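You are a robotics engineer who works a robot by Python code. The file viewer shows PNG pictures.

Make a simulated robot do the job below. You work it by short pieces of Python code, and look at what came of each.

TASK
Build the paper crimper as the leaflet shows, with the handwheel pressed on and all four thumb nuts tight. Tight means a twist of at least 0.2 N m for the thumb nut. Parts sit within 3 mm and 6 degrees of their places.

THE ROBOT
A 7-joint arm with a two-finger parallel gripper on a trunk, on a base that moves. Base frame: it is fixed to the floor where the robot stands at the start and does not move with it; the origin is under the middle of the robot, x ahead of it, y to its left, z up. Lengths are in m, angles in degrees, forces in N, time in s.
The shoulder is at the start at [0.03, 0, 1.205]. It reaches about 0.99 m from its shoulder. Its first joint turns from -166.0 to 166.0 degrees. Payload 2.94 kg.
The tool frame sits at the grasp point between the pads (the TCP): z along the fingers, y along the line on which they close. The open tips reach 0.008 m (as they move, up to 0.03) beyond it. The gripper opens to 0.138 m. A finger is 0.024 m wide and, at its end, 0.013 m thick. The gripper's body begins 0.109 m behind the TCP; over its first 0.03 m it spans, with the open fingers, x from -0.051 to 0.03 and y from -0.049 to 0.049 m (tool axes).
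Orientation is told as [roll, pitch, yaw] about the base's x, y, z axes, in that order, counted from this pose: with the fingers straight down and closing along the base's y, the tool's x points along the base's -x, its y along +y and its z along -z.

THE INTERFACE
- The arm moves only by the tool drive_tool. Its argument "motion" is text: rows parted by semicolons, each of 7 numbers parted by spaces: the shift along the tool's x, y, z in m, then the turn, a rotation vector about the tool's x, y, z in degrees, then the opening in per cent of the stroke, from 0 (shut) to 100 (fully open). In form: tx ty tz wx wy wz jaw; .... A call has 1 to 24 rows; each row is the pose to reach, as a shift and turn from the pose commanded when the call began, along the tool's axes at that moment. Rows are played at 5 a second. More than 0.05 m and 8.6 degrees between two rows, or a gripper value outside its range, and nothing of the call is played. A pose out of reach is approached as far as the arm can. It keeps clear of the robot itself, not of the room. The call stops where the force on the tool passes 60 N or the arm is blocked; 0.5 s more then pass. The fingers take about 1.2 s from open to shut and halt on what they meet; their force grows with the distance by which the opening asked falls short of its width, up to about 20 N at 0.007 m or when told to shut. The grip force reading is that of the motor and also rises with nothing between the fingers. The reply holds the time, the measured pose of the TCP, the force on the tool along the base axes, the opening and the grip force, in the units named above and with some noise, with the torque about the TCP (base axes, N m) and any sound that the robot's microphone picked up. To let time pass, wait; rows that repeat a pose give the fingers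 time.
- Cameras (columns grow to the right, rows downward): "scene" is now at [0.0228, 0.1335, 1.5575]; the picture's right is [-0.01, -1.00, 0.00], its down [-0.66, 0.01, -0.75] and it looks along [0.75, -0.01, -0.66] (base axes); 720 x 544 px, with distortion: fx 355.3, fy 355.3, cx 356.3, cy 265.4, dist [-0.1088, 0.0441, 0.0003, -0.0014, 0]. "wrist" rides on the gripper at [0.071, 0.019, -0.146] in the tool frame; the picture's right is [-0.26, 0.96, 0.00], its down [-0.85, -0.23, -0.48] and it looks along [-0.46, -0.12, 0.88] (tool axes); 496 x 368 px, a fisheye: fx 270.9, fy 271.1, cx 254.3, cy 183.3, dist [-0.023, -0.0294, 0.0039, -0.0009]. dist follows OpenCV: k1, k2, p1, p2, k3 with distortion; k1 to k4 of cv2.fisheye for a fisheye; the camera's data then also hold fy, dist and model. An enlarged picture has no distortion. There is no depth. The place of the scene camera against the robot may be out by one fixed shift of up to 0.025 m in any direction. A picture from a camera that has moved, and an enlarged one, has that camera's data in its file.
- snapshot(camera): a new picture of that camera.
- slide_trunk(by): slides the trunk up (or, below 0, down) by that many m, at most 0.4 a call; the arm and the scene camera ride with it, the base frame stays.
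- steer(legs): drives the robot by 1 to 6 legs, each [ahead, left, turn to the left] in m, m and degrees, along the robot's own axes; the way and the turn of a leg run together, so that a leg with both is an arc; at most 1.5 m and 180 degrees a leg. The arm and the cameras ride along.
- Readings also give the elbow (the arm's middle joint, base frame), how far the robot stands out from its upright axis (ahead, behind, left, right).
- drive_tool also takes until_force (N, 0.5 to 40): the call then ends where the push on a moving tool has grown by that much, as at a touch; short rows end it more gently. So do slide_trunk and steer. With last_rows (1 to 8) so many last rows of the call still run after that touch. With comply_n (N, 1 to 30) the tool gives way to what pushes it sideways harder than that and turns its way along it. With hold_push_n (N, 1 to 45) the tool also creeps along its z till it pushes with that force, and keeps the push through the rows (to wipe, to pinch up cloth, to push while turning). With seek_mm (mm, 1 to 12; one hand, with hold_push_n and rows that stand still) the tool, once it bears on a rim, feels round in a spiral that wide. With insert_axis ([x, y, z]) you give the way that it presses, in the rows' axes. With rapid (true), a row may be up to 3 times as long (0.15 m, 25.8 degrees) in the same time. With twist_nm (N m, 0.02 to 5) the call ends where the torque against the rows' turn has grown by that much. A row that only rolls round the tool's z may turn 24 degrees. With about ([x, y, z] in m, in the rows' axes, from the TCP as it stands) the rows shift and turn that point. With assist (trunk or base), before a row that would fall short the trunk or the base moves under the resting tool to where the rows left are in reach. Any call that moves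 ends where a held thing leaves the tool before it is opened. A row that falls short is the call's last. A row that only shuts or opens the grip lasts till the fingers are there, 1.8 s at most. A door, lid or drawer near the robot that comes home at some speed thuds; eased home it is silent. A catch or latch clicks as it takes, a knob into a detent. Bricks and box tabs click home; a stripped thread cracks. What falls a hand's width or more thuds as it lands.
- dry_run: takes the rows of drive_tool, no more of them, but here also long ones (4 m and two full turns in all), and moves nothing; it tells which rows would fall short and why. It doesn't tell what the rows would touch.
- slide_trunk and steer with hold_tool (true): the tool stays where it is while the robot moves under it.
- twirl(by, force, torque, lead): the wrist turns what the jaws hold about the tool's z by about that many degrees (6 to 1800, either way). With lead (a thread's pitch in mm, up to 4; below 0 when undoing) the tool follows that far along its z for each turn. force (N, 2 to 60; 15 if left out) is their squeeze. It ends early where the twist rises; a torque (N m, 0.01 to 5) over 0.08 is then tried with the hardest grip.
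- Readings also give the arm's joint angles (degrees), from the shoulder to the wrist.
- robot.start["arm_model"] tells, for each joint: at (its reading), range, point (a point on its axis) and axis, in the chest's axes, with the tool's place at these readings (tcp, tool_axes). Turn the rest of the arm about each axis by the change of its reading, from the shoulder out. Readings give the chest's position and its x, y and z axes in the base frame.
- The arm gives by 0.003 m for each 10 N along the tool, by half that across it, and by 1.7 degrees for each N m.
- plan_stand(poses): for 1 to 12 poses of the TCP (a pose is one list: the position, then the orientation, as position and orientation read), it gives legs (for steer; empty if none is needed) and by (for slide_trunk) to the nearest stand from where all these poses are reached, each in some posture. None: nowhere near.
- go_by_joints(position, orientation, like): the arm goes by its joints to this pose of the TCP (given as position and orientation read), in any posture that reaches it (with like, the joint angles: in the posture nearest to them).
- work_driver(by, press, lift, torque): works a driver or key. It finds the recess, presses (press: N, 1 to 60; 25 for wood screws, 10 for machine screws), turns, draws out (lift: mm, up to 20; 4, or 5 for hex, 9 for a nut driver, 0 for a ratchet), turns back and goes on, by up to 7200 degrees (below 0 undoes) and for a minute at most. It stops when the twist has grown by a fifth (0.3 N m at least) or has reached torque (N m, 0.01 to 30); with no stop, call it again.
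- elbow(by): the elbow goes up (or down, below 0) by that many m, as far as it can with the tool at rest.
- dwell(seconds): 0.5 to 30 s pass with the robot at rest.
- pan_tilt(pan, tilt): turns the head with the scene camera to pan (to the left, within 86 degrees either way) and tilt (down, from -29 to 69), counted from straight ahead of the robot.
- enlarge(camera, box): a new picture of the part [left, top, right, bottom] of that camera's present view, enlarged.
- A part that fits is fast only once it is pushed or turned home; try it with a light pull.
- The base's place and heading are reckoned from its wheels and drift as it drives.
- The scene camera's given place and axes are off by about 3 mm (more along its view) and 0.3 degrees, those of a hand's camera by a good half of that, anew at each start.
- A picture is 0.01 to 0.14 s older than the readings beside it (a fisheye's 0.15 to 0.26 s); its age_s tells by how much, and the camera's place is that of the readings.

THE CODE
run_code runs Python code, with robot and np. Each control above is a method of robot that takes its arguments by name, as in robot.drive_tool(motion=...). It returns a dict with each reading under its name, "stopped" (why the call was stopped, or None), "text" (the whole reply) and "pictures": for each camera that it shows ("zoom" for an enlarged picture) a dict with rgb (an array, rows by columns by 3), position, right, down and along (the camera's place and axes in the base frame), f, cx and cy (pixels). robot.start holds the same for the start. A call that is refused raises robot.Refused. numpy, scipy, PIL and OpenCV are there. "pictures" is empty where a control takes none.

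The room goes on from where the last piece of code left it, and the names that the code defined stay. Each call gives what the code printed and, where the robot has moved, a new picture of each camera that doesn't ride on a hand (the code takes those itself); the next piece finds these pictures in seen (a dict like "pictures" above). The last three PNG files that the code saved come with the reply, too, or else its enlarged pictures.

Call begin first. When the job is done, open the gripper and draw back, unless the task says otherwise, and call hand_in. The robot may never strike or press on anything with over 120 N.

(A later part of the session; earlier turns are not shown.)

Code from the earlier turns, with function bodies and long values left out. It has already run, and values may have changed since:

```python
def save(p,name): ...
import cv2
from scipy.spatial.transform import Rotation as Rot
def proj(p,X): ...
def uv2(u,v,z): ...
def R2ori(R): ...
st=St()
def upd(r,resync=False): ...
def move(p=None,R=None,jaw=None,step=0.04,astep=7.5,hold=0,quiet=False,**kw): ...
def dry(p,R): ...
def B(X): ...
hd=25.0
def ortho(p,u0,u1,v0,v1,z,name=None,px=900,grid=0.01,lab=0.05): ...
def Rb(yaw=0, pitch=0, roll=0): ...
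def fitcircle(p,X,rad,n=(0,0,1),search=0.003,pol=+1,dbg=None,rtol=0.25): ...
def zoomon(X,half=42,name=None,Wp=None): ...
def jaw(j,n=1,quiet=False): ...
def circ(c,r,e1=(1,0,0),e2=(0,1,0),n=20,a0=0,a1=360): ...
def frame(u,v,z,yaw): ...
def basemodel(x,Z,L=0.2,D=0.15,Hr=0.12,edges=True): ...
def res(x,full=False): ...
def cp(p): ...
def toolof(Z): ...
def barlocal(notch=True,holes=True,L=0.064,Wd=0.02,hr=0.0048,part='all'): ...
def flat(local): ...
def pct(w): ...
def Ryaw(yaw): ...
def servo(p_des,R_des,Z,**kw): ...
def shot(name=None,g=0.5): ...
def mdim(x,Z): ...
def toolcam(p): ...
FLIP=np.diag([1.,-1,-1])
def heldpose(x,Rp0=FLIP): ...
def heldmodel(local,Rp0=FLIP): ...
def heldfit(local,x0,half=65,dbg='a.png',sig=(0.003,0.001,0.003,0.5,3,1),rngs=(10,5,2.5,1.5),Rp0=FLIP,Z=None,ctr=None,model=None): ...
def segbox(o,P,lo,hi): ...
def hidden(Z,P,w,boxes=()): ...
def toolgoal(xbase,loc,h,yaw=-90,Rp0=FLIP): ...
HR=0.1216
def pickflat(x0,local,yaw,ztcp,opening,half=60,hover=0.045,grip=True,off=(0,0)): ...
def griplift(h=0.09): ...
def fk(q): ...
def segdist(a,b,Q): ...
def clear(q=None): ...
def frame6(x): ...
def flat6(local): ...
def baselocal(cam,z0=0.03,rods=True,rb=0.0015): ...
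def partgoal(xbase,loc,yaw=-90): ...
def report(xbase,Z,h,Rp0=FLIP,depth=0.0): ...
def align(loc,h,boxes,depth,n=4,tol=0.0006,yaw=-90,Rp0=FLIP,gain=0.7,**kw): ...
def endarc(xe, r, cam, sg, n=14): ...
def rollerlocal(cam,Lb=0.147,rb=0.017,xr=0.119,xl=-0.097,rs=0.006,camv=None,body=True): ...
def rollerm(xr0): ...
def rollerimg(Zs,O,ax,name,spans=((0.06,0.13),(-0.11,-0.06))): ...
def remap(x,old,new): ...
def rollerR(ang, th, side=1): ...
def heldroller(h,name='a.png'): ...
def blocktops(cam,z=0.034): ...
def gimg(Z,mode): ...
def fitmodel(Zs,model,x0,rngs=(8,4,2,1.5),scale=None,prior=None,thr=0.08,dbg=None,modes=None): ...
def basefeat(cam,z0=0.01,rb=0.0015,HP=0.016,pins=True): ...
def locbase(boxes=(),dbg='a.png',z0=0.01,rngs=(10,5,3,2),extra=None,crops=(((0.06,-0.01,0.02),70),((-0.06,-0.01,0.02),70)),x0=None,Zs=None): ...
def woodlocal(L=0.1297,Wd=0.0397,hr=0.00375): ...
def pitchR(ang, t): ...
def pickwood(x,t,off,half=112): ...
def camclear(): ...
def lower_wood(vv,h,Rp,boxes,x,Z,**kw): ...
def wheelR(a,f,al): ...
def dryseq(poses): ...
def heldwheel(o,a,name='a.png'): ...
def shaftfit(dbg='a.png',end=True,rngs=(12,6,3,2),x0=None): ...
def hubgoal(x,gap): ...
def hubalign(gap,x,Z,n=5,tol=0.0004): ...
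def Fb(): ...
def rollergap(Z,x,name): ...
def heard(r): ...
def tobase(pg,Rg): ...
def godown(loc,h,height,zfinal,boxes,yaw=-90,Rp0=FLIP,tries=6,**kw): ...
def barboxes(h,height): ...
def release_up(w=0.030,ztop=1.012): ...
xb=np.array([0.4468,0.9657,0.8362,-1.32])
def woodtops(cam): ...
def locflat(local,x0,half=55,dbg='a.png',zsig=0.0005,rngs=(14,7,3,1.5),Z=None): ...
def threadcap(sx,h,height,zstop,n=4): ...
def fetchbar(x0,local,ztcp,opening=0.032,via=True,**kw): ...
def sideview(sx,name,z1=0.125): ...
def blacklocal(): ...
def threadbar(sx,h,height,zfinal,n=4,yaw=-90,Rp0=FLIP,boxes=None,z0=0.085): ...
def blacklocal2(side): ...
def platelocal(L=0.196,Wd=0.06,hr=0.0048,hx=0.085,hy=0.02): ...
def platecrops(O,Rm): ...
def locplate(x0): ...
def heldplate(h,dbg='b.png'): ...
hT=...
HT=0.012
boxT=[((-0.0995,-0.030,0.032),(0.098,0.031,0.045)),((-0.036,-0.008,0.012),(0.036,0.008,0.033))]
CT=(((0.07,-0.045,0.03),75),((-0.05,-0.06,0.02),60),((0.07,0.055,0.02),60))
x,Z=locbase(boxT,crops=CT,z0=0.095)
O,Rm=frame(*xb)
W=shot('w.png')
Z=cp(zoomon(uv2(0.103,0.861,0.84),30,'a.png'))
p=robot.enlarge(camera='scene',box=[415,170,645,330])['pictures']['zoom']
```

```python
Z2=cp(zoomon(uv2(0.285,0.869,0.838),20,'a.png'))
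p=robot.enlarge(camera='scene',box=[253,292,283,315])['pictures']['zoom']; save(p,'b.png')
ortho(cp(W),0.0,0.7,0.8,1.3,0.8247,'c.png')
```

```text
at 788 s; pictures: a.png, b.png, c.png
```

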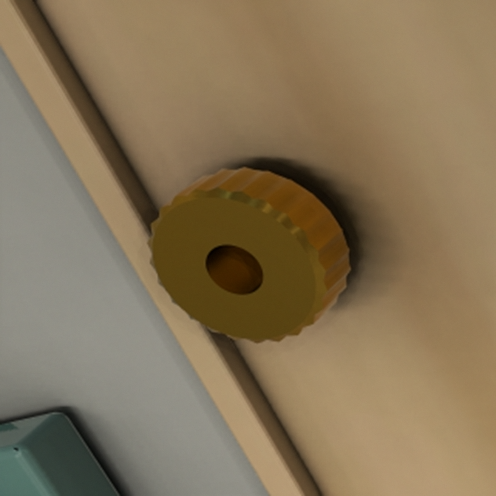

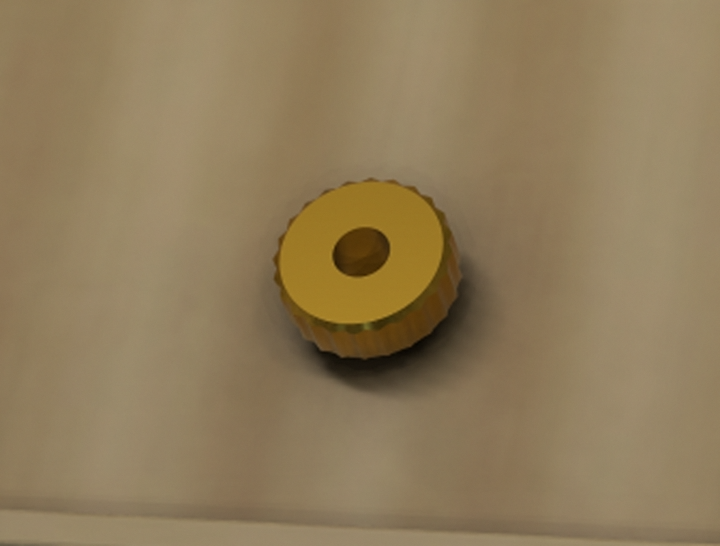

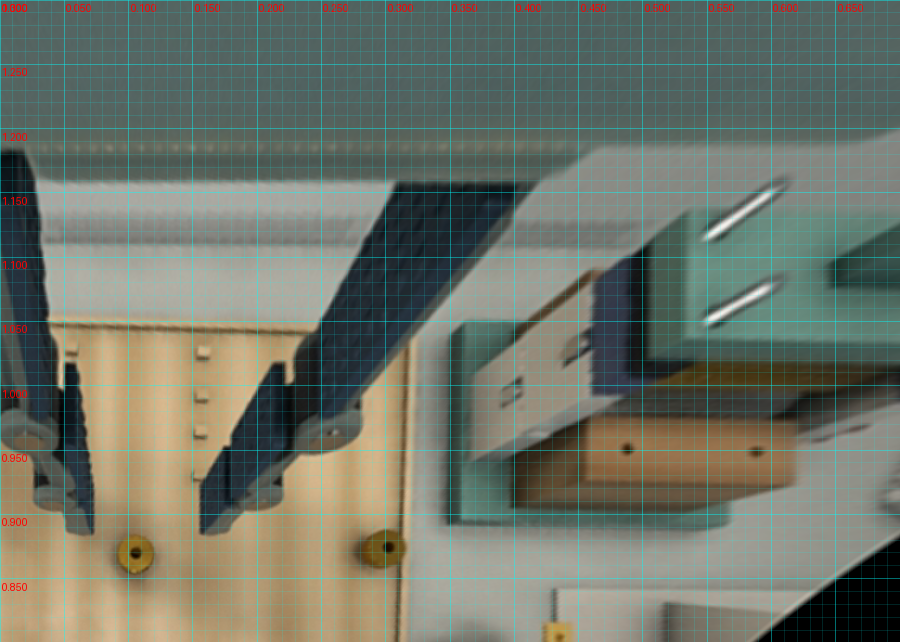

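```python
def nutcirc(Z,X,search=0.004,dbg=None):
    im=Z['rgb'].copy()
    c,r,rms,inl=fitcircle(Z,X,0.0042,search=search,pol=+1,dbg=im,rtol=0.15)
    if dbg: save(im,dbg)
    return c,r,rms,inl
ZA=Z
cA,rA,*q=nutcirc(ZA,uv2(0.103,0.861,0.846)); print(B(cA),rA,q)
move(uv2(0.103,0.925,0.90),Rb(0),quiet=True); shot(); ZB=cp(zoomon(cA,28))
cB,rB,*q=nutcirc(ZB,cA,dbg='a.png'); print(B(cB),rB,q)
move(uv2(0.103,0.861,0.895),Rb(0),quiet=True); shot(); ZC=cp(zoomon(cA,34))
cC,rC,*q=nutcirc(ZC,cA,dbg='b.png'); print(B(cC),rC,q)
def inter(Zs,cs):
    A=np.zeros((3,3));b=np.zeros(3)
    for Z,c in zip(Zs,cs):
        d=c-Z['position']; d/=np.linalg.norm(d); M=np.eye(3)-np.outer(d,d); A+=M; b+=M@Z['position']
    return np.linalg.solve(A,b)
print(B(inter([ZA,ZB,ZC],[cA,cB,cC])),B(inter([ZB,ZC],[cB,cC])))
```

```text
[0.1036 0.8645 0.846 ] 0.0043706315440944915 [np.float64(1.1363176626599004e-05), np.float64(1.0)]
[0.103  0.8643 0.846 ] 0.00434425071705907 [np.float64(5.078727402830844e-06), np.float64(1.0)]
[0.1037 0.8663 0.846 ] 0.004375978761344396 [np.float64(7.436823444569723e-06), np.float64(1.0)]
[0.1029 0.8637 0.8514] [0.1027 0.8638 0.8525]
at 791 s; pictures: scene, a.png, b.png
```

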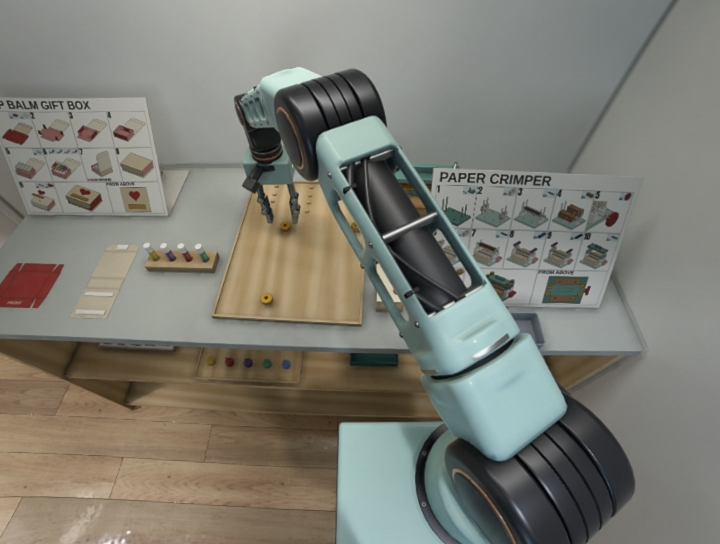

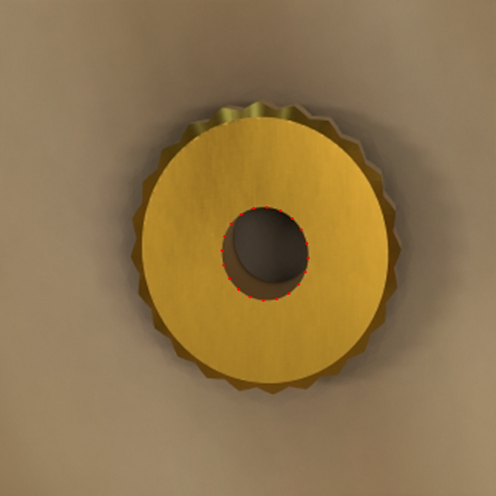

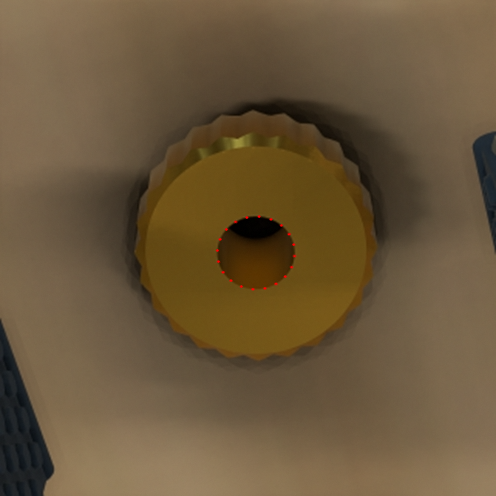

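```python
def overlay(Z,curves,name,scale=2):
    im=cv2.resize(Z['rgb'],None,fx=scale,fy=scale,interpolation=cv2.INTER_CUBIC)
    im=(255*(im/255.)**0.7).astype(np.uint8)
    for P,col in curves:
        for q in proj(Z,P):
            q=(q+0.5)*scale-0.5
            if np.all(np.abs(q)<3000): cv2.circle(im,(int(round(q[0]*16)),int(round(q[1]*16))),18,col,-1,cv2.LINE_AA,4)
    if name: save(im,name)
    return im
ims=[]
for Zk in (ZB,ZC):
    c,r,*q=nutcirc(Zk,uv2(0.103,0.864,0.849)); c2,r2,*q2=fitcircle(Zk,c,0.0123,search=0.001,pol=-1,rtol=0.06); print(B(c),r,B(c2),r2,q2)
    ims.append(overlay(Zk,[(circ(c-[0,0,0.016],r,n=30)[0],(255,0,0)),(circ(c-[0,0,0.020],r,n=30)[0],(0,255,0)),(circ(c-[0,0,0.001],0.013,n=48)[0],(0,0,255)),(circ(c-[0,0,0.012],0.013,n=48)[0],(0,255,255))],None,scale=1.5))
save(np.hstack(ims),'a.png')
Z2=cp(zoomon(uv2(0.285,0.869,0.838),22,'b.png'))
```

```text
[0.1027 0.8641 0.849 ] 0.0042795268182898695 [0.1027 0.8641 0.849 ] 0.012209659941777667 [np.float64(1.1560368802056678e-05), np.float64(1.0)]
[0.1034 0.8651 0.849 ] 0.004309139164129729 [0.1034 0.8651 0.849 ] 0.012307029068848625 [np.float64(2.2657170717101554e-05), np.float64(0.7166666666666667)]
at 791 s; pictures: a.png, b.png
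```

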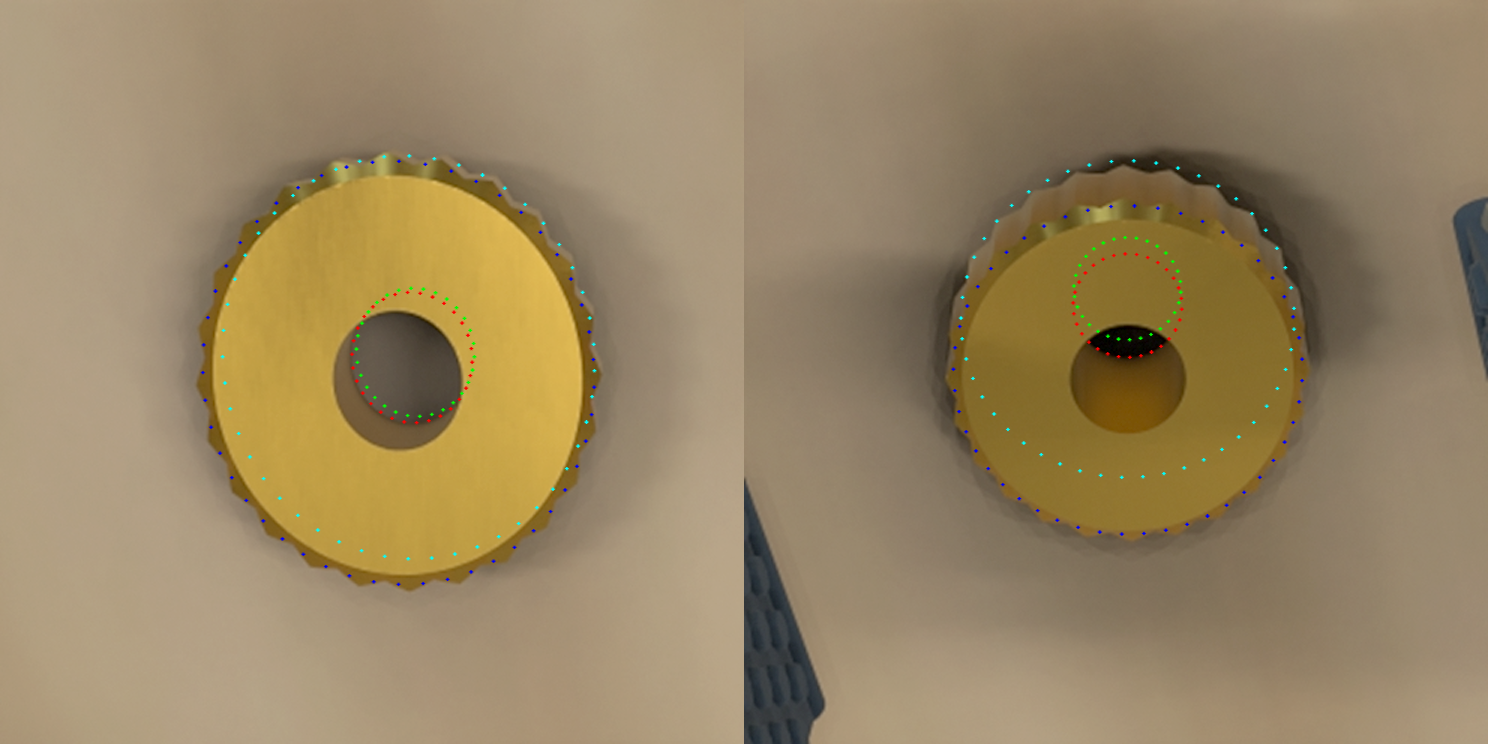

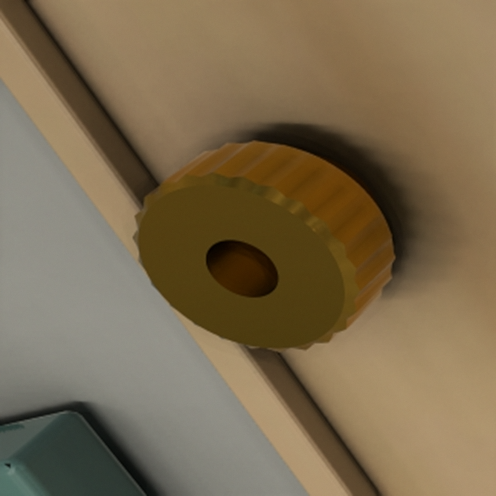

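```python
RT_=0.01246; RH_=0.00438; ZN=0.845; HN=0.016
def nutloc(Z,X0,search=0.004,n=(0,0,1),dbg='a.png',scale=False):
    im=Z['rgb'].copy()
    c,r,rms,inl=fitcircle(Z,X0,RH_,n=n,search=search,pol=+1,dbg=im,rtol=0.12)
    c2,r2,rms2,inl2=fitcircle(Z,c,r*RT_/RH_,n=n,search=0.0004,pol=0,dbg=im,rtol=0.015)
    if dbg: save(im,dbg)
    o=Z['position']; k1=RH_/r; k2=RT_/r2
    dz1=((c-o)*(k1-1))@np.array(n); dz2=((c-o)*(k2-1))@np.array(n)
    print('nut r %.3f inl %.2f dz %.2f | R %.3f inl %.2f dz %.2f | off'%(r*1e3,inl,dz1*1e3,r2*1e3,inl2,dz2*1e3),((c2-c)*1e3).round(2))
    st.nq=inl
    return (o+(c-o)*k2) if scale else c
def overnut(uv,R,opening=0.042,tipdepth=0.010,n=(0,0,1)):
    X=uv2(uv[0],uv[1],ZN); ax=-R[:,2]
    move(X+ax*0.085,R,jaw=pct(opening),quiet=True); move(X+ax*0.05,step=0.015,quiet=True)
    for i in range(3):
        shot(); Z=cp(zoomon(X,32)); X=nutloc(Z,X); pt,Rt=toolof(Z)
        e=Rt.T@(X-pt); print('nut in tool',e*1000,B(X))
        if i>0 and np.linalg.norm(e[:2])<0.0006: break
        servo(X+ax*0.038,R,Z,step=0.01,quiet=True)
    shot(); Z=cp(zoomon(X,32)); X=nutloc(Z,X)
    r=servo(X+ax*(0.0295-tipdepth),R,Z,step=0.004,until_force=4)
    shot(); Z=cp(zoomon(X,42)); X=nutloc(Z,X); pt,Rt=toolof(Z); print('nut in tool',Rt.T@(X-pt)*1000)
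    return X,Z
X,Z=overnut((0.1035,0.8655),Rb(0))
```

```text
nut r 4.394 inl 1.00 dz 0.63 | R 12.546 inl 0.73 dz 1.35 | off [ 0.01 -0.01  0.  ]
nut in tool [-1.0547  0.5088 49.4996] [0.103  0.8658 0.845 ]
nut r 4.383 inl 1.00 dz 0.12 | R 12.521 inl 0.73 dz 0.90 | off [ 0.01 -0.    0.  ]
nut in tool [-0.3719 -0.2169 38.7922] [0.1033 0.8655 0.845 ]
nut r 4.385 inl 1.00 dz 0.22 | R 12.521 inl 0.72 dz 0.91 | off [ 0.02 -0.01  0.  ]
t 796.8 p [0.8283 0.2724 0.8654] o [0.1, -0.2, 24.7] F [0.0, -0.9, 0.0] T [0.01, 0.03, 0.02] w 0.0416 gf 0.0 stop None
nut r 4.413 inl 1.00 dz 1.23 | R 12.603 inl 0.78 dz 1.89 | off [ 0.03 -0.    0.  ]
nut in tool [-0.3328 -0.1162 19.8157]
at 797 s; pictures: scene, a.png
```

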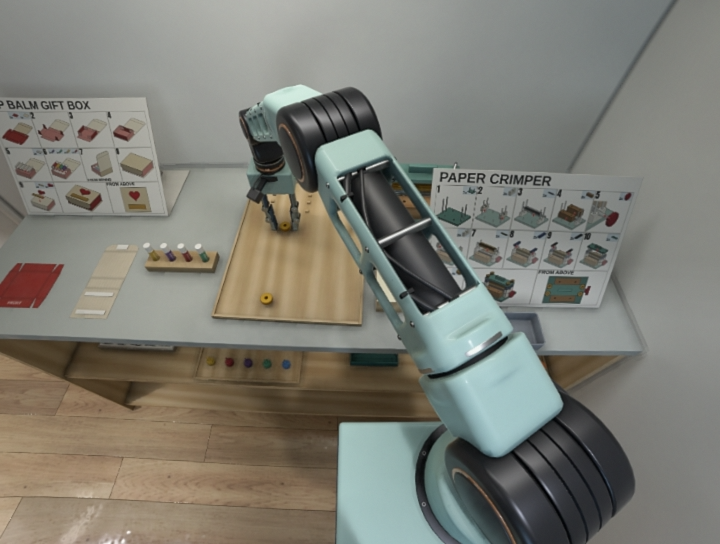

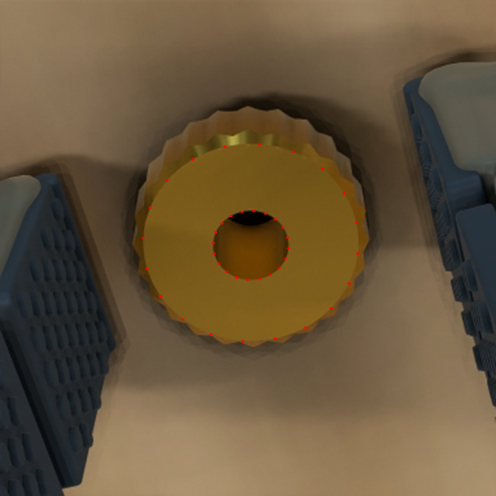

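```python
def heldnut(z=0.0198,dbg='a.png'):
    shot(); Z=cp(zoomon(st.p+st.R@[0,0,z],42)); Zt=toolcam(Z)
    c=nutloc(Zt,np.array([0,0,z]),n=(0,0,-1),dbg=dbg); print('held nut',c*1000); return c,Zt
jaw(0,quiet=True); jaw(0)
c,Zt=heldnut()
move(st.cp+[0,0,0.015],step=0.004,quiet=True); move(st.cp+[0,0,0.075],step=0.02)
hN,Zt=heldnut()
overlay(Zt,[(circ(hN+[0,0,0.016],RH_,n=30)[0],(255,0,0)),(circ(hN+[0,0,0.001],0.0135,n=48)[0],(0,0,255)),(circ(hN+[0,0,0.010],0.0135,n=48)[0],(0,255,255))],'b.png');
```

```text
t 798.1 p [0.8283 0.2724 0.8654] o [0.1, -0.2, 24.7] F [-0.6, -0.3, -0.2] T [0.02, 0.0, -0.02] w 0.0278 gf 20.4 stop None
nut r 4.409 inl 1.00 dz 1.10 | R 12.850 inl 0.53 dz 5.07 | off [-0.28 -0.17  0.  ]
held nut [-0.3494  0.1286 19.8   ]
t 801.1 p [0.8269 0.2738 0.9549] o [0.1, -0.2, 24.7] F [0.6, 0.9, -0.6] T [-0.01, 0.02, -0.01] w 0.0278 gf 20.0 stop None
nut r 4.411 inl 0.77 dz 1.19 | R 12.729 inl 0.70 dz 3.53 | off [-0.24  0.    0.  ]
held nut [-0.289   0.0981 19.8   ]
at 802 s; pictures: scene, a.png, b.png
```

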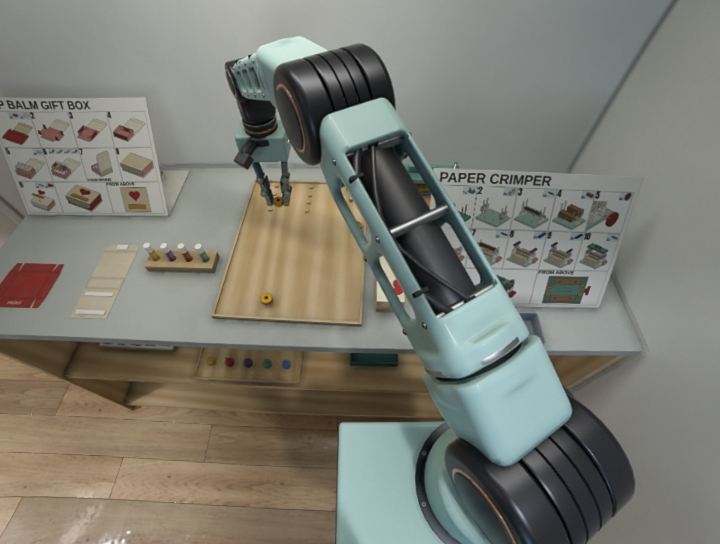

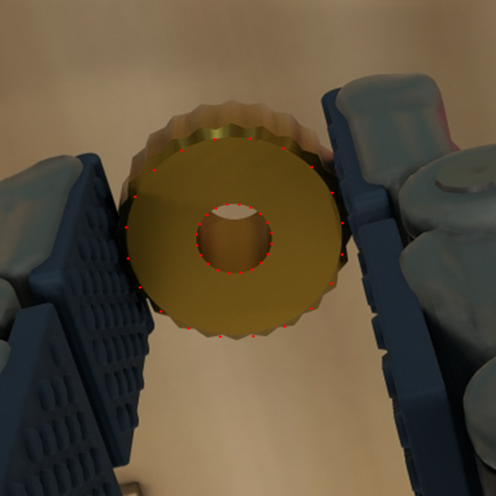

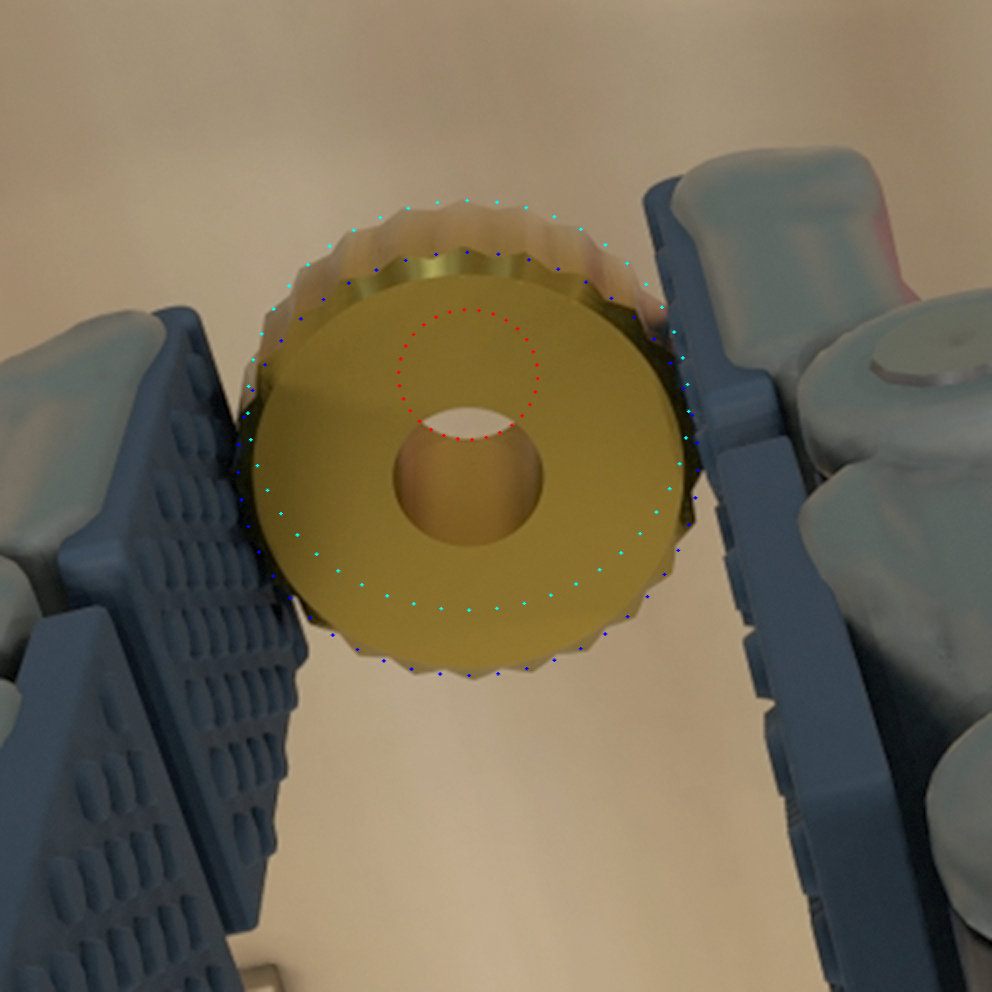

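```python
O,Rm=frame(*xb)
def rod(sx,sy,z=HR): 
    O,Rm=frame(*xb); return O+Rm@[sx*0.085,sy*0.02,z]
def rodloc(Z,X,search=0.003,im=None):
    c,r,rms,inl=fitcircle(Z,X,0.003,search=search,pol=-1,dbg=im,rtol=0.1)
    print('  rod',(Rm.T@(c-O)*1000).round(2),'r %.2f inl %.2f'%(r*1e3,inl)); st.rq=inl; return c
Y0=xb[3]
pg=rod(-1,1)+[0,0,0.0358+0.052]
print(B(pg),dry(pg,Rb(Y0+45)))
move(np.r_[st.cp[:2],pg[2]],quiet=True); move(pg,Rb(Y0+45),step=0.03)
W=shot('w.png'); Z=cp(zoomon(rod(-1,0),50)); im=Z['rgb'].copy()
ct=rodloc(Z,rod(-1,1),im=im); cn=rodloc(Z,rod(-1,-1),im=im); save(im,'a.png'); print(st.r['joint angles'],clear())
```

```text
[0.3623 0.9877 1.0456] every row is in reach
t 805.2 p [1.0512 0.0889 1.0466] o [-0.2, 0.1, 68.7] F [0.4, 0.4, -0.5] T [-0.01, 0.02, 0.01] w 0.0278 gf 20.0 stop None
  rod [-85.28  19.82 121.6 ] r 3.06 inl 0.90
  rod [-85.25 -20.17 121.6 ] r 2.97 inl 1.00
[-4.2, 71.0, 5.3, 18.9, -5.1, 90.1, -36.6] {'upper': np.float64(0.257), 'fore': np.float64(0.218), 'hand': np.float64(0.2), 'cam': np.float64(0.17), 'wrist': array([0.365, 0.991, 1.319]), 'elbow': array([0.405, 0.643, 1.284])}
at 806 s; pictures: scene, w.png, a.png
```

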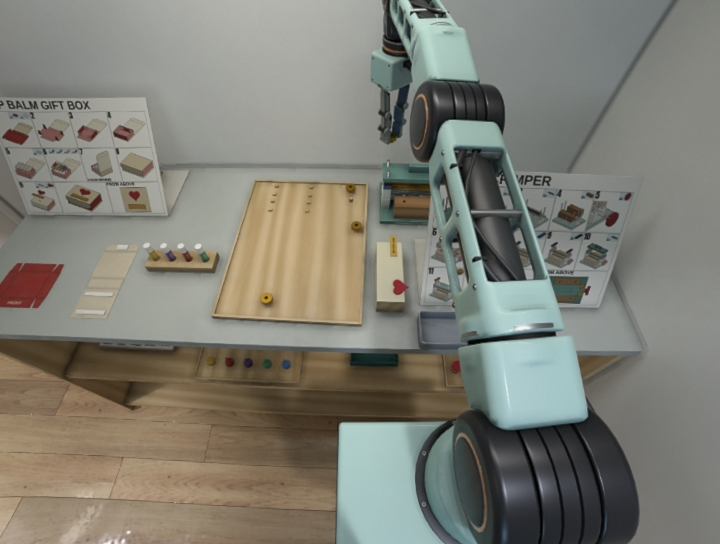

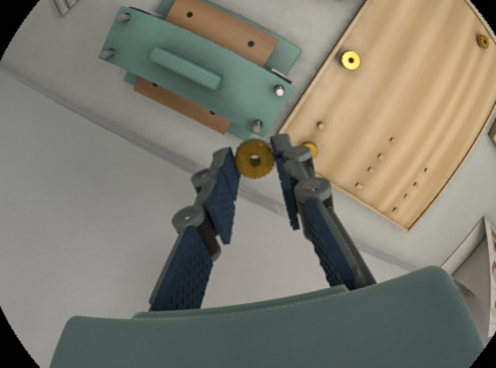

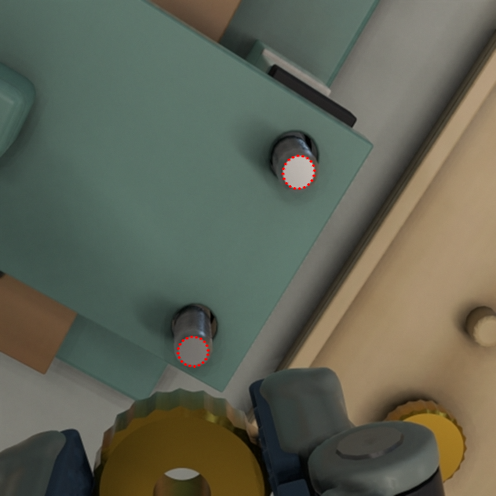

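```python
def seeref(sx,sy,kind='rod',zref=None,half=40,dbg='a.png'):
    """returns the target rod's tip as seen via its neighbour"""
    shot()
    if kind=='rod':
        Z=cp(zoomon(rod(sx,-sy),half)); im=Z['rgb'].copy(); c=rodloc(Z,rod(sx,-sy),im=im); save(im,dbg)
        t=c+rod(sx,sy)-rod(sx,-sy)
    else:
        Z=cp(zoomon(rod(sx,-sy,zref),half)); c=topnut(Z,rod(sx,-sy,zref),dbg=dbg); t=c+rod(sx,sy)-rod(sx,-sy,zref)
    return t,Z
def nutalign(sx,sy,yaw,gap,h,n=4,tol=0.0005,**kw):
    R=Rb(Y0+yaw); hb=h+[0,0,HN]
    for i in range(n):
        t,Z=seeref(sx,sy,**kw); pt,Rt=toolof(Z); e=pt+Rt@hb-t
        tilt=np.degrees(Rot.from_matrix(R@Rt.T).as_rotvec())
        print('nut bottom rel. rod tip',(Rm.T@e*1000).round(2),'rot',tilt.round(2))
        if np.linalg.norm(e[:2])<tol and abs(e[2]-gap)<0.0015 and np.linalg.norm(tilt[:2])<0.5: break
        if i<n-1:
            d=t+[0,0,gap]-R@hb-pt; 
            if i>0: d[:2]*=0.7
            move(st.cp+d,Rot.from_rotvec(np.radians(tilt)*0.7).as_matrix()@st.cR,step=0.008,quiet=True)
    return e
e=nutalign(-1,1,45,0.003,hN,n=5)
```

```text
rod [-85.18 -20.19 121.6 ] r 2.96 inl 1.00
nut bottom rel. rod tip [ 1.19  2.28 52.95] rot [0.09 0.01 0.04]
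  rod [-85.34 -19.43 121.6 ] r 2.98 inl 1.00
nut bottom rel. rod tip [-0.61 -1.89  3.5 ] rot [0.12 0.04 0.08]
  rod [-85.91 -19.99 121.6 ] r 2.98 inl 1.00
nut bottom rel. rod tip [ 0.38 -0.79  3.06] rot [0.06 0.09 0.08]
  rod [-85.09 -20.26 121.6 ] r 2.96 inl 1.00
nut bottom rel. rod tip [-0.98  0.4   1.88] rot [0.08 0.01 0.04]
  rod [-85.68 -20.36 121.6 ] r 2.96 inl 1.00
nut bottom rel. rod tip [0.07 0.55 2.35] rot [0.06 0.07 0.04]
at 811 s; pictures: scene, a.png
```

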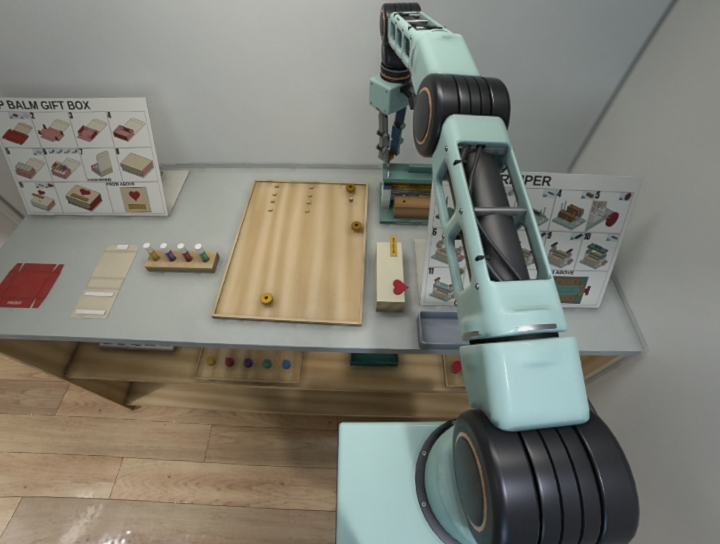

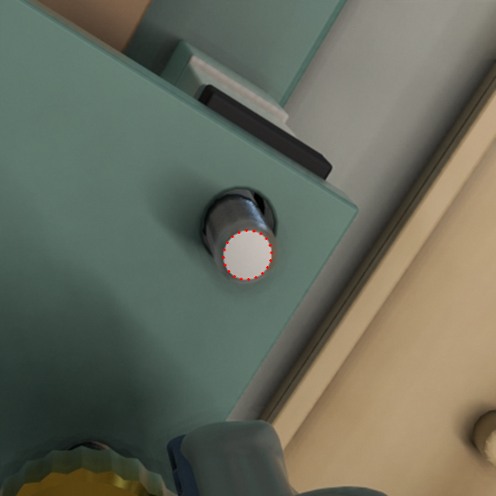

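```python
r=move(st.cp+[0,0,-0.012],step=0.001,until_force=3)
def nutstate(sx,sy,h,**kw):
    t,Z=seeref(sx,sy,**kw); pt,Rt=toolof(Z); e=pt+Rt@(h+[0,0,HN])-t
    print('nut bottom rel. rod tip',(Rm.T@e*1000).round(2),'F',Fb(),'T',st.r['wrist_torque']); return e
e=nutstate(-1,1,hN); c,Zt=heldnut(dbg='b.png')
```

```text
t 814.1 p [1.0482 0.088  0.9841] o [-0.1, 0.0, 68.6] F [0.5, 1.8, 0.2] T [0.04, 0.0, 0.02] w 0.0278 gf 20.3 stop None
  rod [-84.86 -20.52 121.6 ] r 2.97 inl 1.00
nut bottom rel. rod tip [ 0.34  0.18 -9.48] F [-0.71  0.67 -0.59] T [-0.02, -0.01, -0.02]
nut r 4.406 inl 1.00 dz 0.98 | R 12.932 inl 0.58 dz 6.09 | off [-0.27  0.3   0.  ]
held nut [-0.3431  0.1252 19.8   ]
at 815 s; pictures: scene, a.png, b.png
```

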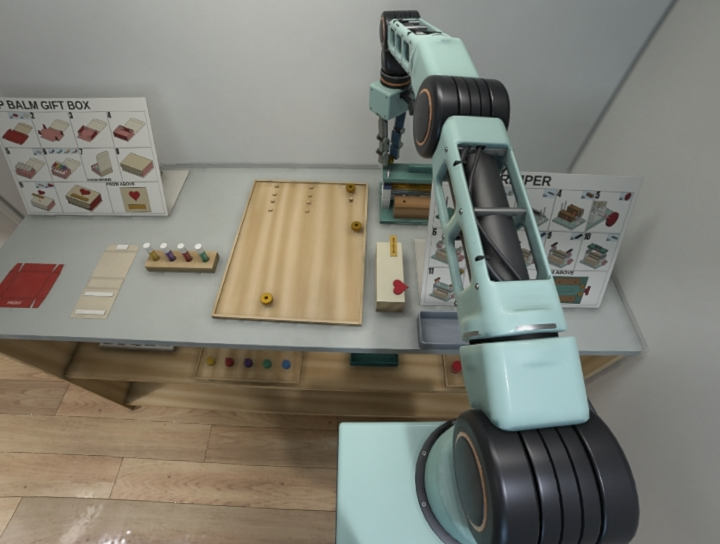

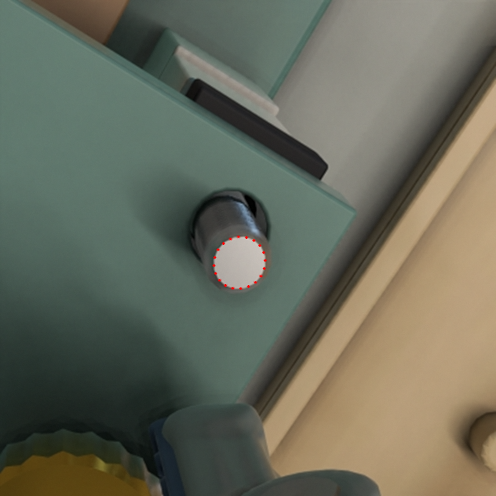

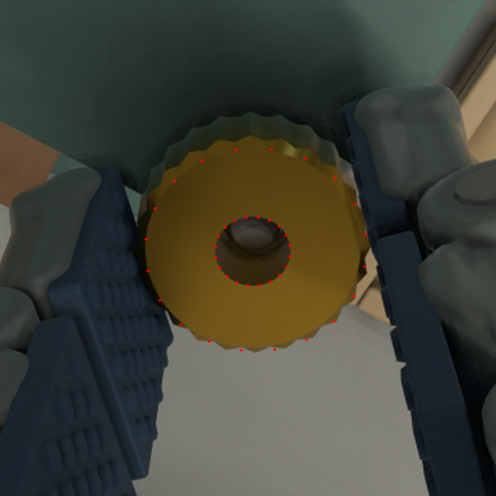

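```python
r=move(st.cp+[0,0,-0.010],step=0.0007,until_force=3); print(heard(r))
e=nutstate(-1,1,hN); c,Zt=heldnut(dbg='b.png')
```

```text
!! stopped in row 7: the force on the tool changed by as much as was asked; the commanded pose now lies on the row's line, as far along as the tool got []
t 817.0 p [1.0481 0.09   0.9797] o [-0.1, 0.0, 68.6] F [0.4, -0.2, 0.1] T [0.03, 0.03, 0.04] w 0.0278 gf 19.9 stop stopped in row 7: the force on the tool changed by as much as was asked; the commanded pose now lies on the row's line, as far along as the tool got
[]
  rod [-85.95 -20.02 121.6 ] r 2.95 inl 1.00
nut bottom rel. rod tip [ -0.28   0.45 -13.73] F [ 0.19 -0.02  0.39] T [-0.02, 0.01, -0.01]
nut r 4.407 inl 1.00 dz 1.01 | R 12.830 inl 0.58 dz 4.82 | off [-0.29  0.16  0.  ]
held nut [-0.3932  0.1675 19.8   ]
at 818 s; pictures: scene, a.png, b.png
```

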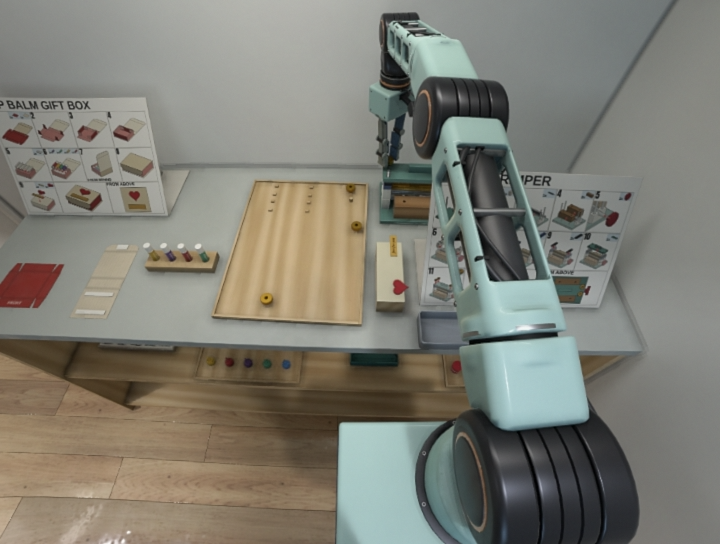

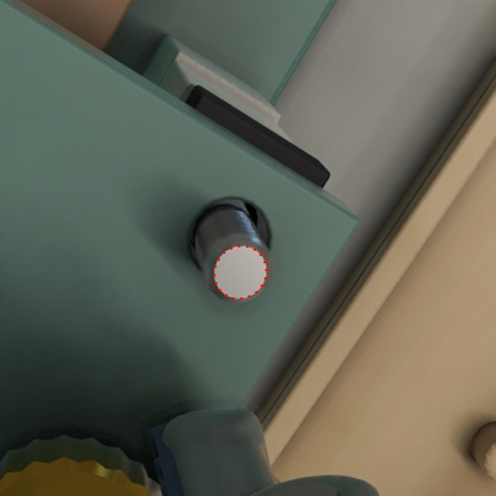

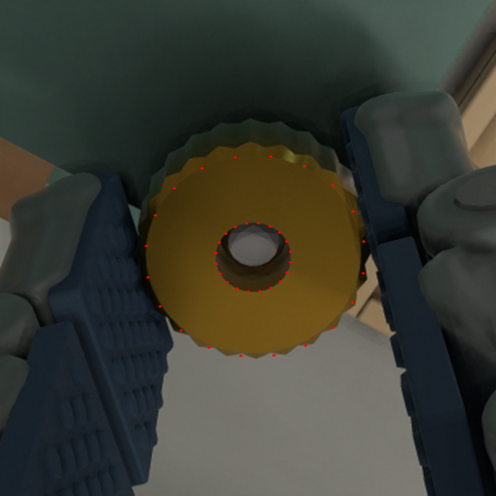

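```python
r=move(st.cp+[0,0,-0.0006],step=0.0007,hold=1); q0=st.r['joint angles']; print(q0)
r=robot.twirl(by=180,force=15,torque=0.3,lead=1.25); print(r['text']); upd(r,True); st.jaw=pct(r['gripper_width'])
shot(); Z=cp(zoomon(rod(-1,1,0.123),50,'a.png'))
```

```text
t 818.5 p [1.048  0.0899 0.9797] o [0.0, -0.3, 68.6] F [1.9, 2.6, -0.6] T [0.05, -0.01, 0.01] w 0.0278 gf 20.7 stop None
[-3.7, 69.7, 5.3, 32.4, -5.0, 77.8, -35.9]
t: 825.8
position: [1.0476, 0.088, 0.9795]
orientation: [-0.2, 0.2, -111.0]
wrist_force: [0.3, 0.1, 0.0]
mean force: [0.15, 0.45, 0.13]
wrist_torque: [-0.01, 0.02, -0.03]
gripper_width: 0.0415
finger_force: 0.2
joint angles: [-10.0, 70.3, -17.8, 32.6, 17.3, 78.4, 137.3]
elbow: [0.7375, -0.0769, 1.2905]
trunk travel left (down, up): [-0.419, 0.034]
robot x, y, heading: [0.4238, -0.2896, 26.2]
stands out: [0.815, 0.283, 0.283, 0.283]
chest position: [0.4252, -0.2884, 1.1993]
chest axes: [[0.898, 0.44, 0.0], [-0.44, 0.898, 0.0], [0.0, 0.0, 1.0]]
head pan, tilt: [0.0, 55.1]
fingers rolled: 180.0
strokes: 2
at 826 s; pictures: scene, a.png
```

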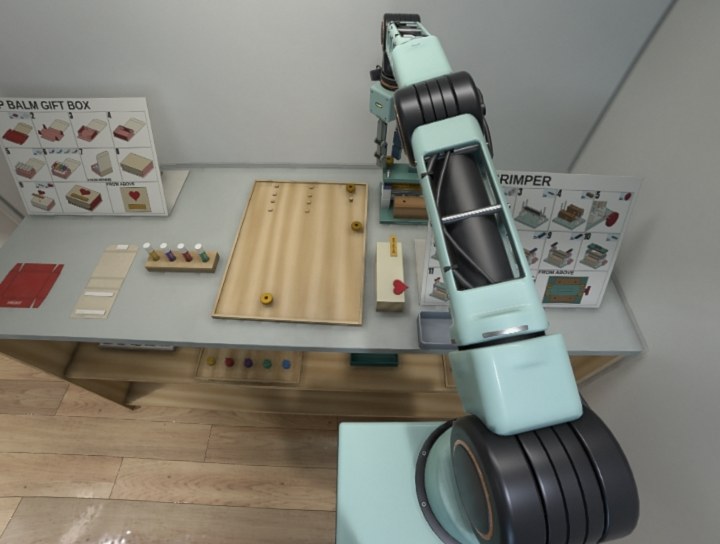

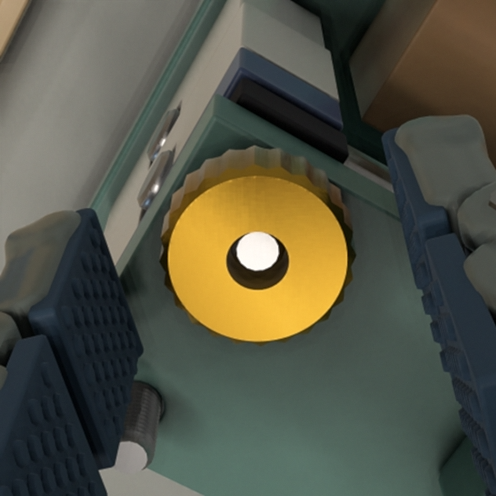

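```python
def topnut(Z,X,search=0.004,dbg='a.png',im=None):
    im0=Z['rgb'].copy() if im is None else im
    c,r,rms,inl=fitcircle(Z,X,0.0125,search=search,pol=0,dbg=im0,rtol=0.025)
    c1,r1,rms1,inl1=fitcircle(Z,c,RH_*r/0.0125,search=0.0006,pol=+1,dbg=im0,rtol=0.04)
    if dbg: save(im0,dbg)
    print('  nut',(Rm.T@(c1-O)*1000).round(2),'R %.2f %.2f r %.2f %.2f'%(r*1e3,inl,r1*1e3,inl1),((c1-c)*1e3).round(2)[:2]); st.nq=inl1
    return c1 if inl1>0.55 else c
def tipdepth(Z,c,d0,dbg='a.png',im=None):
    """depth of the rod tip below the nut's top (c: centre of nut's top)"""
    im=Z['rgb'].copy() if im is None else im
    ct,r,rms,inl=fitcircle(Z,c-[0,0,d0],0.003,search=0.0009,pol=-1,dbg=im,rtol=0.05)
    d=ct-Z['position']; hx=d[:2]/np.linalg.norm(d[:2]); s=((c-ct)[:2]@hx)/np.linalg.norm(d[:2])
    X=ct+s*d; 
    if dbg: save(im,dbg)
    print('  rod tip below nut top %.2f mm, side %.2f, r %.2f inl %.2f'%((c-X)[2]*1e3,np.cross(np.r_[hx,0],c-X)[2]*1e3,r*1e3,inl)); return (c-X)[2]
im=Z['rgb'].copy(); c=topnut(Z,rod(-1,1,0.124),im=im); d=tipdepth(Z,c,0.003,im=im,dbg='b.png'); pt,Rt=toolof(Z); print(Rt.T@(c-pt)*1000)
move(st.cp+[0,0,0.02],step=0.005,until_force=4)
print(dry(st.cp,Rb(Y0-45)))
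move(R=Rb(Y0-45),astep=8,quiet=True); move(R=Rb(Y0+45),astep=8); print(st.r['joint angles'])
shot(); Z=cp(zoomon(rod(-1,1,0.123),42)); im=Z['rgb'].copy(); c=topnut(Z,rod(-1,1,0.124),im=im); d=tipdepth(Z,c,0.003,im=im); pt,Rt=toolof(Z); print(Rt.T@(c-pt)*1000)
```

```text
nut [-84.33  20.04 124.  ] R 12.56 1.00 r 4.39 0.88 [0.01 0.02]
  rod tip below nut top 3.55 mm, side 0.00, r 2.98 inl 1.00
[ 0.8563  0.512  19.21  ]
t 827.6 p [1.0469 0.0888 1.0012] o [-0.1, 0.2, -111.0] F [-0.7, -0.9, 0.5] T [-0.01, 0.0, -0.01] w 0.0415 gf 0.0 stop None
every row is in reach
t 833.1 p [1.0482 0.0882 0.9993] o [0.0, 0.0, 68.6] F [0.9, 0.2, 0.3] T [-0.03, 0.03, 0.02] w 0.0415 gf 0.0 stop None
[-3.9, 68.9, 4.6, 30.8, -4.3, 80.4, -36.2]
  nut [-85.21  20.15 124.  ] R 12.78 0.60 r 4.39 1.00 [-0.3  -0.15]
  rod tip below nut top 3.56 mm, side 0.01, r 2.95 inl 1.00
[-1.6979 -0.2947 39.1177]
at 834 s; pictures: scene, b.png, a.png
```

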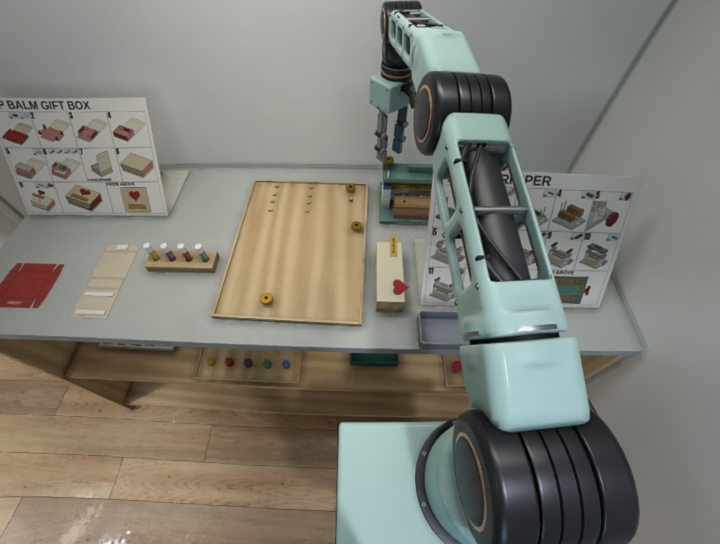

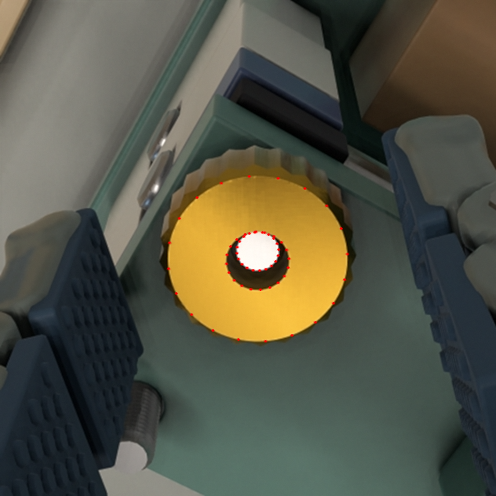

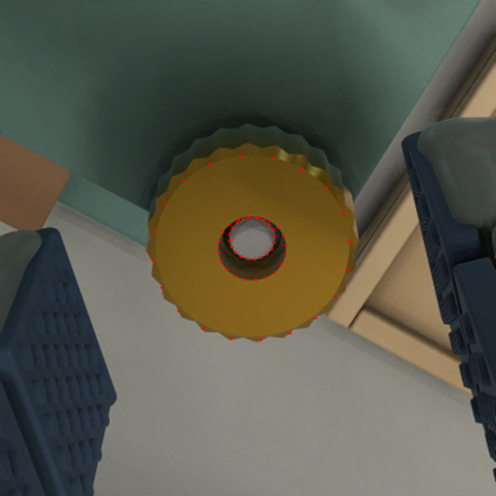

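```python
def tipdepth_t(Zt,c,d0):
    ct,r,rms,inl=fitcircle(Zt,c+[0,0,d0],0.003,search=0.0012,pol=-1,rtol=0.05); d=ct-Zt['position']; hx=d[:2]/np.linalg.norm(d[:2]); s=((c-ct)[:2]@hx)/np.linalg.norm(d[:2]); return ((ct+s*d)-c)[2],r,inl
print('at first touch',tipdepth_t(Zt,np.array([-0.00039,0.00017,0.0198]),0.004))
st.nd={}
def seenut(sx,sy,half=42,dbg='a.png'):
    d0=st.nd.get((sx,sy),0.004); X=rod(sx,sy,HR+d0); shot(); Z=cp(zoomon(X,half)); im=Z['rgb'].copy()
    c,r,rms,inl=fitcircle(Z,X,0.0125,search=0.003,pol=0,rtol=0.025)
    c,r1,rms1,inl1=fitcircle(Z,c,RH_,search=0.001,pol=+1,dbg=im,rtol=0.04)
    ct,r,rms,inl=fitcircle(Z,c-[0,0,d0],0.003,search=0.0008,pol=-1,dbg=im,rtol=0.04)
    d=ct-Z['position']; hx=d[:2]/np.linalg.norm(d[:2]); s=((c-ct)[:2]@hx)/np.linalg.norm(d[:2]); Xt=ct+s*d; dep=(c-Xt)[2]
    if inl>0.7 and inl1>0.6:
        st.nd[(sx,sy)]=dep; o=Z['position']; c=o+(c-o)*((rod(sx,sy,HR+dep)[2]-o[2])/(c[2]-o[2]))
    if dbg: save(im,dbg)
    pt,Rt=toolof(Z)
    print('  nut',(Rm.T@(c-O)*1000).round(2),'tip depth %.2f'%(dep*1e3),'q %.2f %.2f'%(inl1,inl),'in tool',(Rt.T@(c-pt)*1000).round(2))
    return c,Z
def onnut(sx,sy,yaw,dz=0.020,tol=0.0006,n=4):
    R=Rb(Y0+yaw)
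    for i in range(n):
        c,Z=seenut(sx,sy); pt,Rt=toolof(Z); d=c+[0,0,dz]-pt; tilt=Rot.from_matrix(R@Rt.T).as_rotvec()
        if np.linalg.norm(d[:2])<tol and abs(d[2])<0.001 and np.degrees(np.linalg.norm(tilt))<0.8: break
        if i<n-1:
            d[:2]*=0.7; kw=dict(until_force=4) if d[2]<-0.003 else {}
            move(st.cp+d,Rot.from_rotvec(tilt*0.8).as_matrix()@st.cR,step=0.004,quiet=True,**kw)
    return d
def yawnow(R=None): 
    return (R2ori(st.R if R is None else R)[2]-hd-Y0+180)%360-180
def stroke(y1,tw=0.3,astep=8,lead=0.00125,quiet=False):
    y0=yawnow(st.cR); Rz=Rot.from_euler('z',y1-y0,degrees=True).as_matrix()
    r=move(st.cp+[0,0,lead*(y1-y0)/360],Rz@st.cR,astep=astep,hold=2,twist_nm=tw,quiet=True)
    print('stroke %.1f -> %.1f'%(y0,yawnow()),'F',Fb(),'T',r['wrist_torque'],'w',r['gripper_width'],r['stopped'],heard(r)); return r
def back(y1,w=0.035):
    jaw(pct(w),quiet=True); y0=yawnow(st.cR); Rz=Rot.from_euler('z',y1-y0,degrees=True).as_matrix()
    r=move(st.cp,Rz@st.cR,astep=8.3,quiet=True,until_force=5)
    if r['stopped']: print('BACK STOPPED',r['stopped'],Fb())
    return r
st.nd[(-1,1)]=0.00355
move(R=Rb(Y0+40),jaw=pct(0.036),quiet=True)
onnut(-1,1,40,dz=0.036,n=3); onnut(-1,1,40)
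jaw(0); r=stroke(-40); seenut(-1,1); t0=st.r['t']; back(40); print(st.r['t']-t0); seenut(-1,1);
```

```text
at first touch (np.float64(0.003237082180665079), np.float64(0.002577228035365243), np.float64(0.6833333333333333))
  nut [-85.19  19.94 125.11] tip depth 3.51 q 1.00 0.73 in tool [-1.71  0.17 38.46]
  nut [-85.12  20.11 125.11] tip depth 3.50 q 1.00 0.70 in tool [-0.04 -0.41 35.93]
  nut [-85.16  20.1  125.11] tip depth 3.49 q 1.00 0.70 in tool [-0.02 -0.33 35.99]
  nut [-85.75  19.78 125.11] tip depth 2.90 q 1.00 0.70 in tool [-0.19 -0.38 19.65]
t 838.8 p [1.0479 0.0896 0.9811] o [-0.3, -0.3, 63.6] F [0.3, -0.8, 1.1] T [0.0, 0.0, 0.0] w 0.0272 gf 20.0 stop None
stroke 40.0 -> -40.2 F [ 1.45 -1.23  0.39] T [0.0, 0.0, -0.03] w 0.0272 None []
  nut [-86.15  20.69 125.11] tip depth 3.17 q 1.00 0.63 in tool [ 0.34  0.28 18.74]
3.300000000000068
  nut [-85.72  19.73 124.33] tip depth 2.73 q 1.00 0.72 in tool [ 0.04  0.21 20.1 ]
at 846 s; pictures: scene, a.png
```

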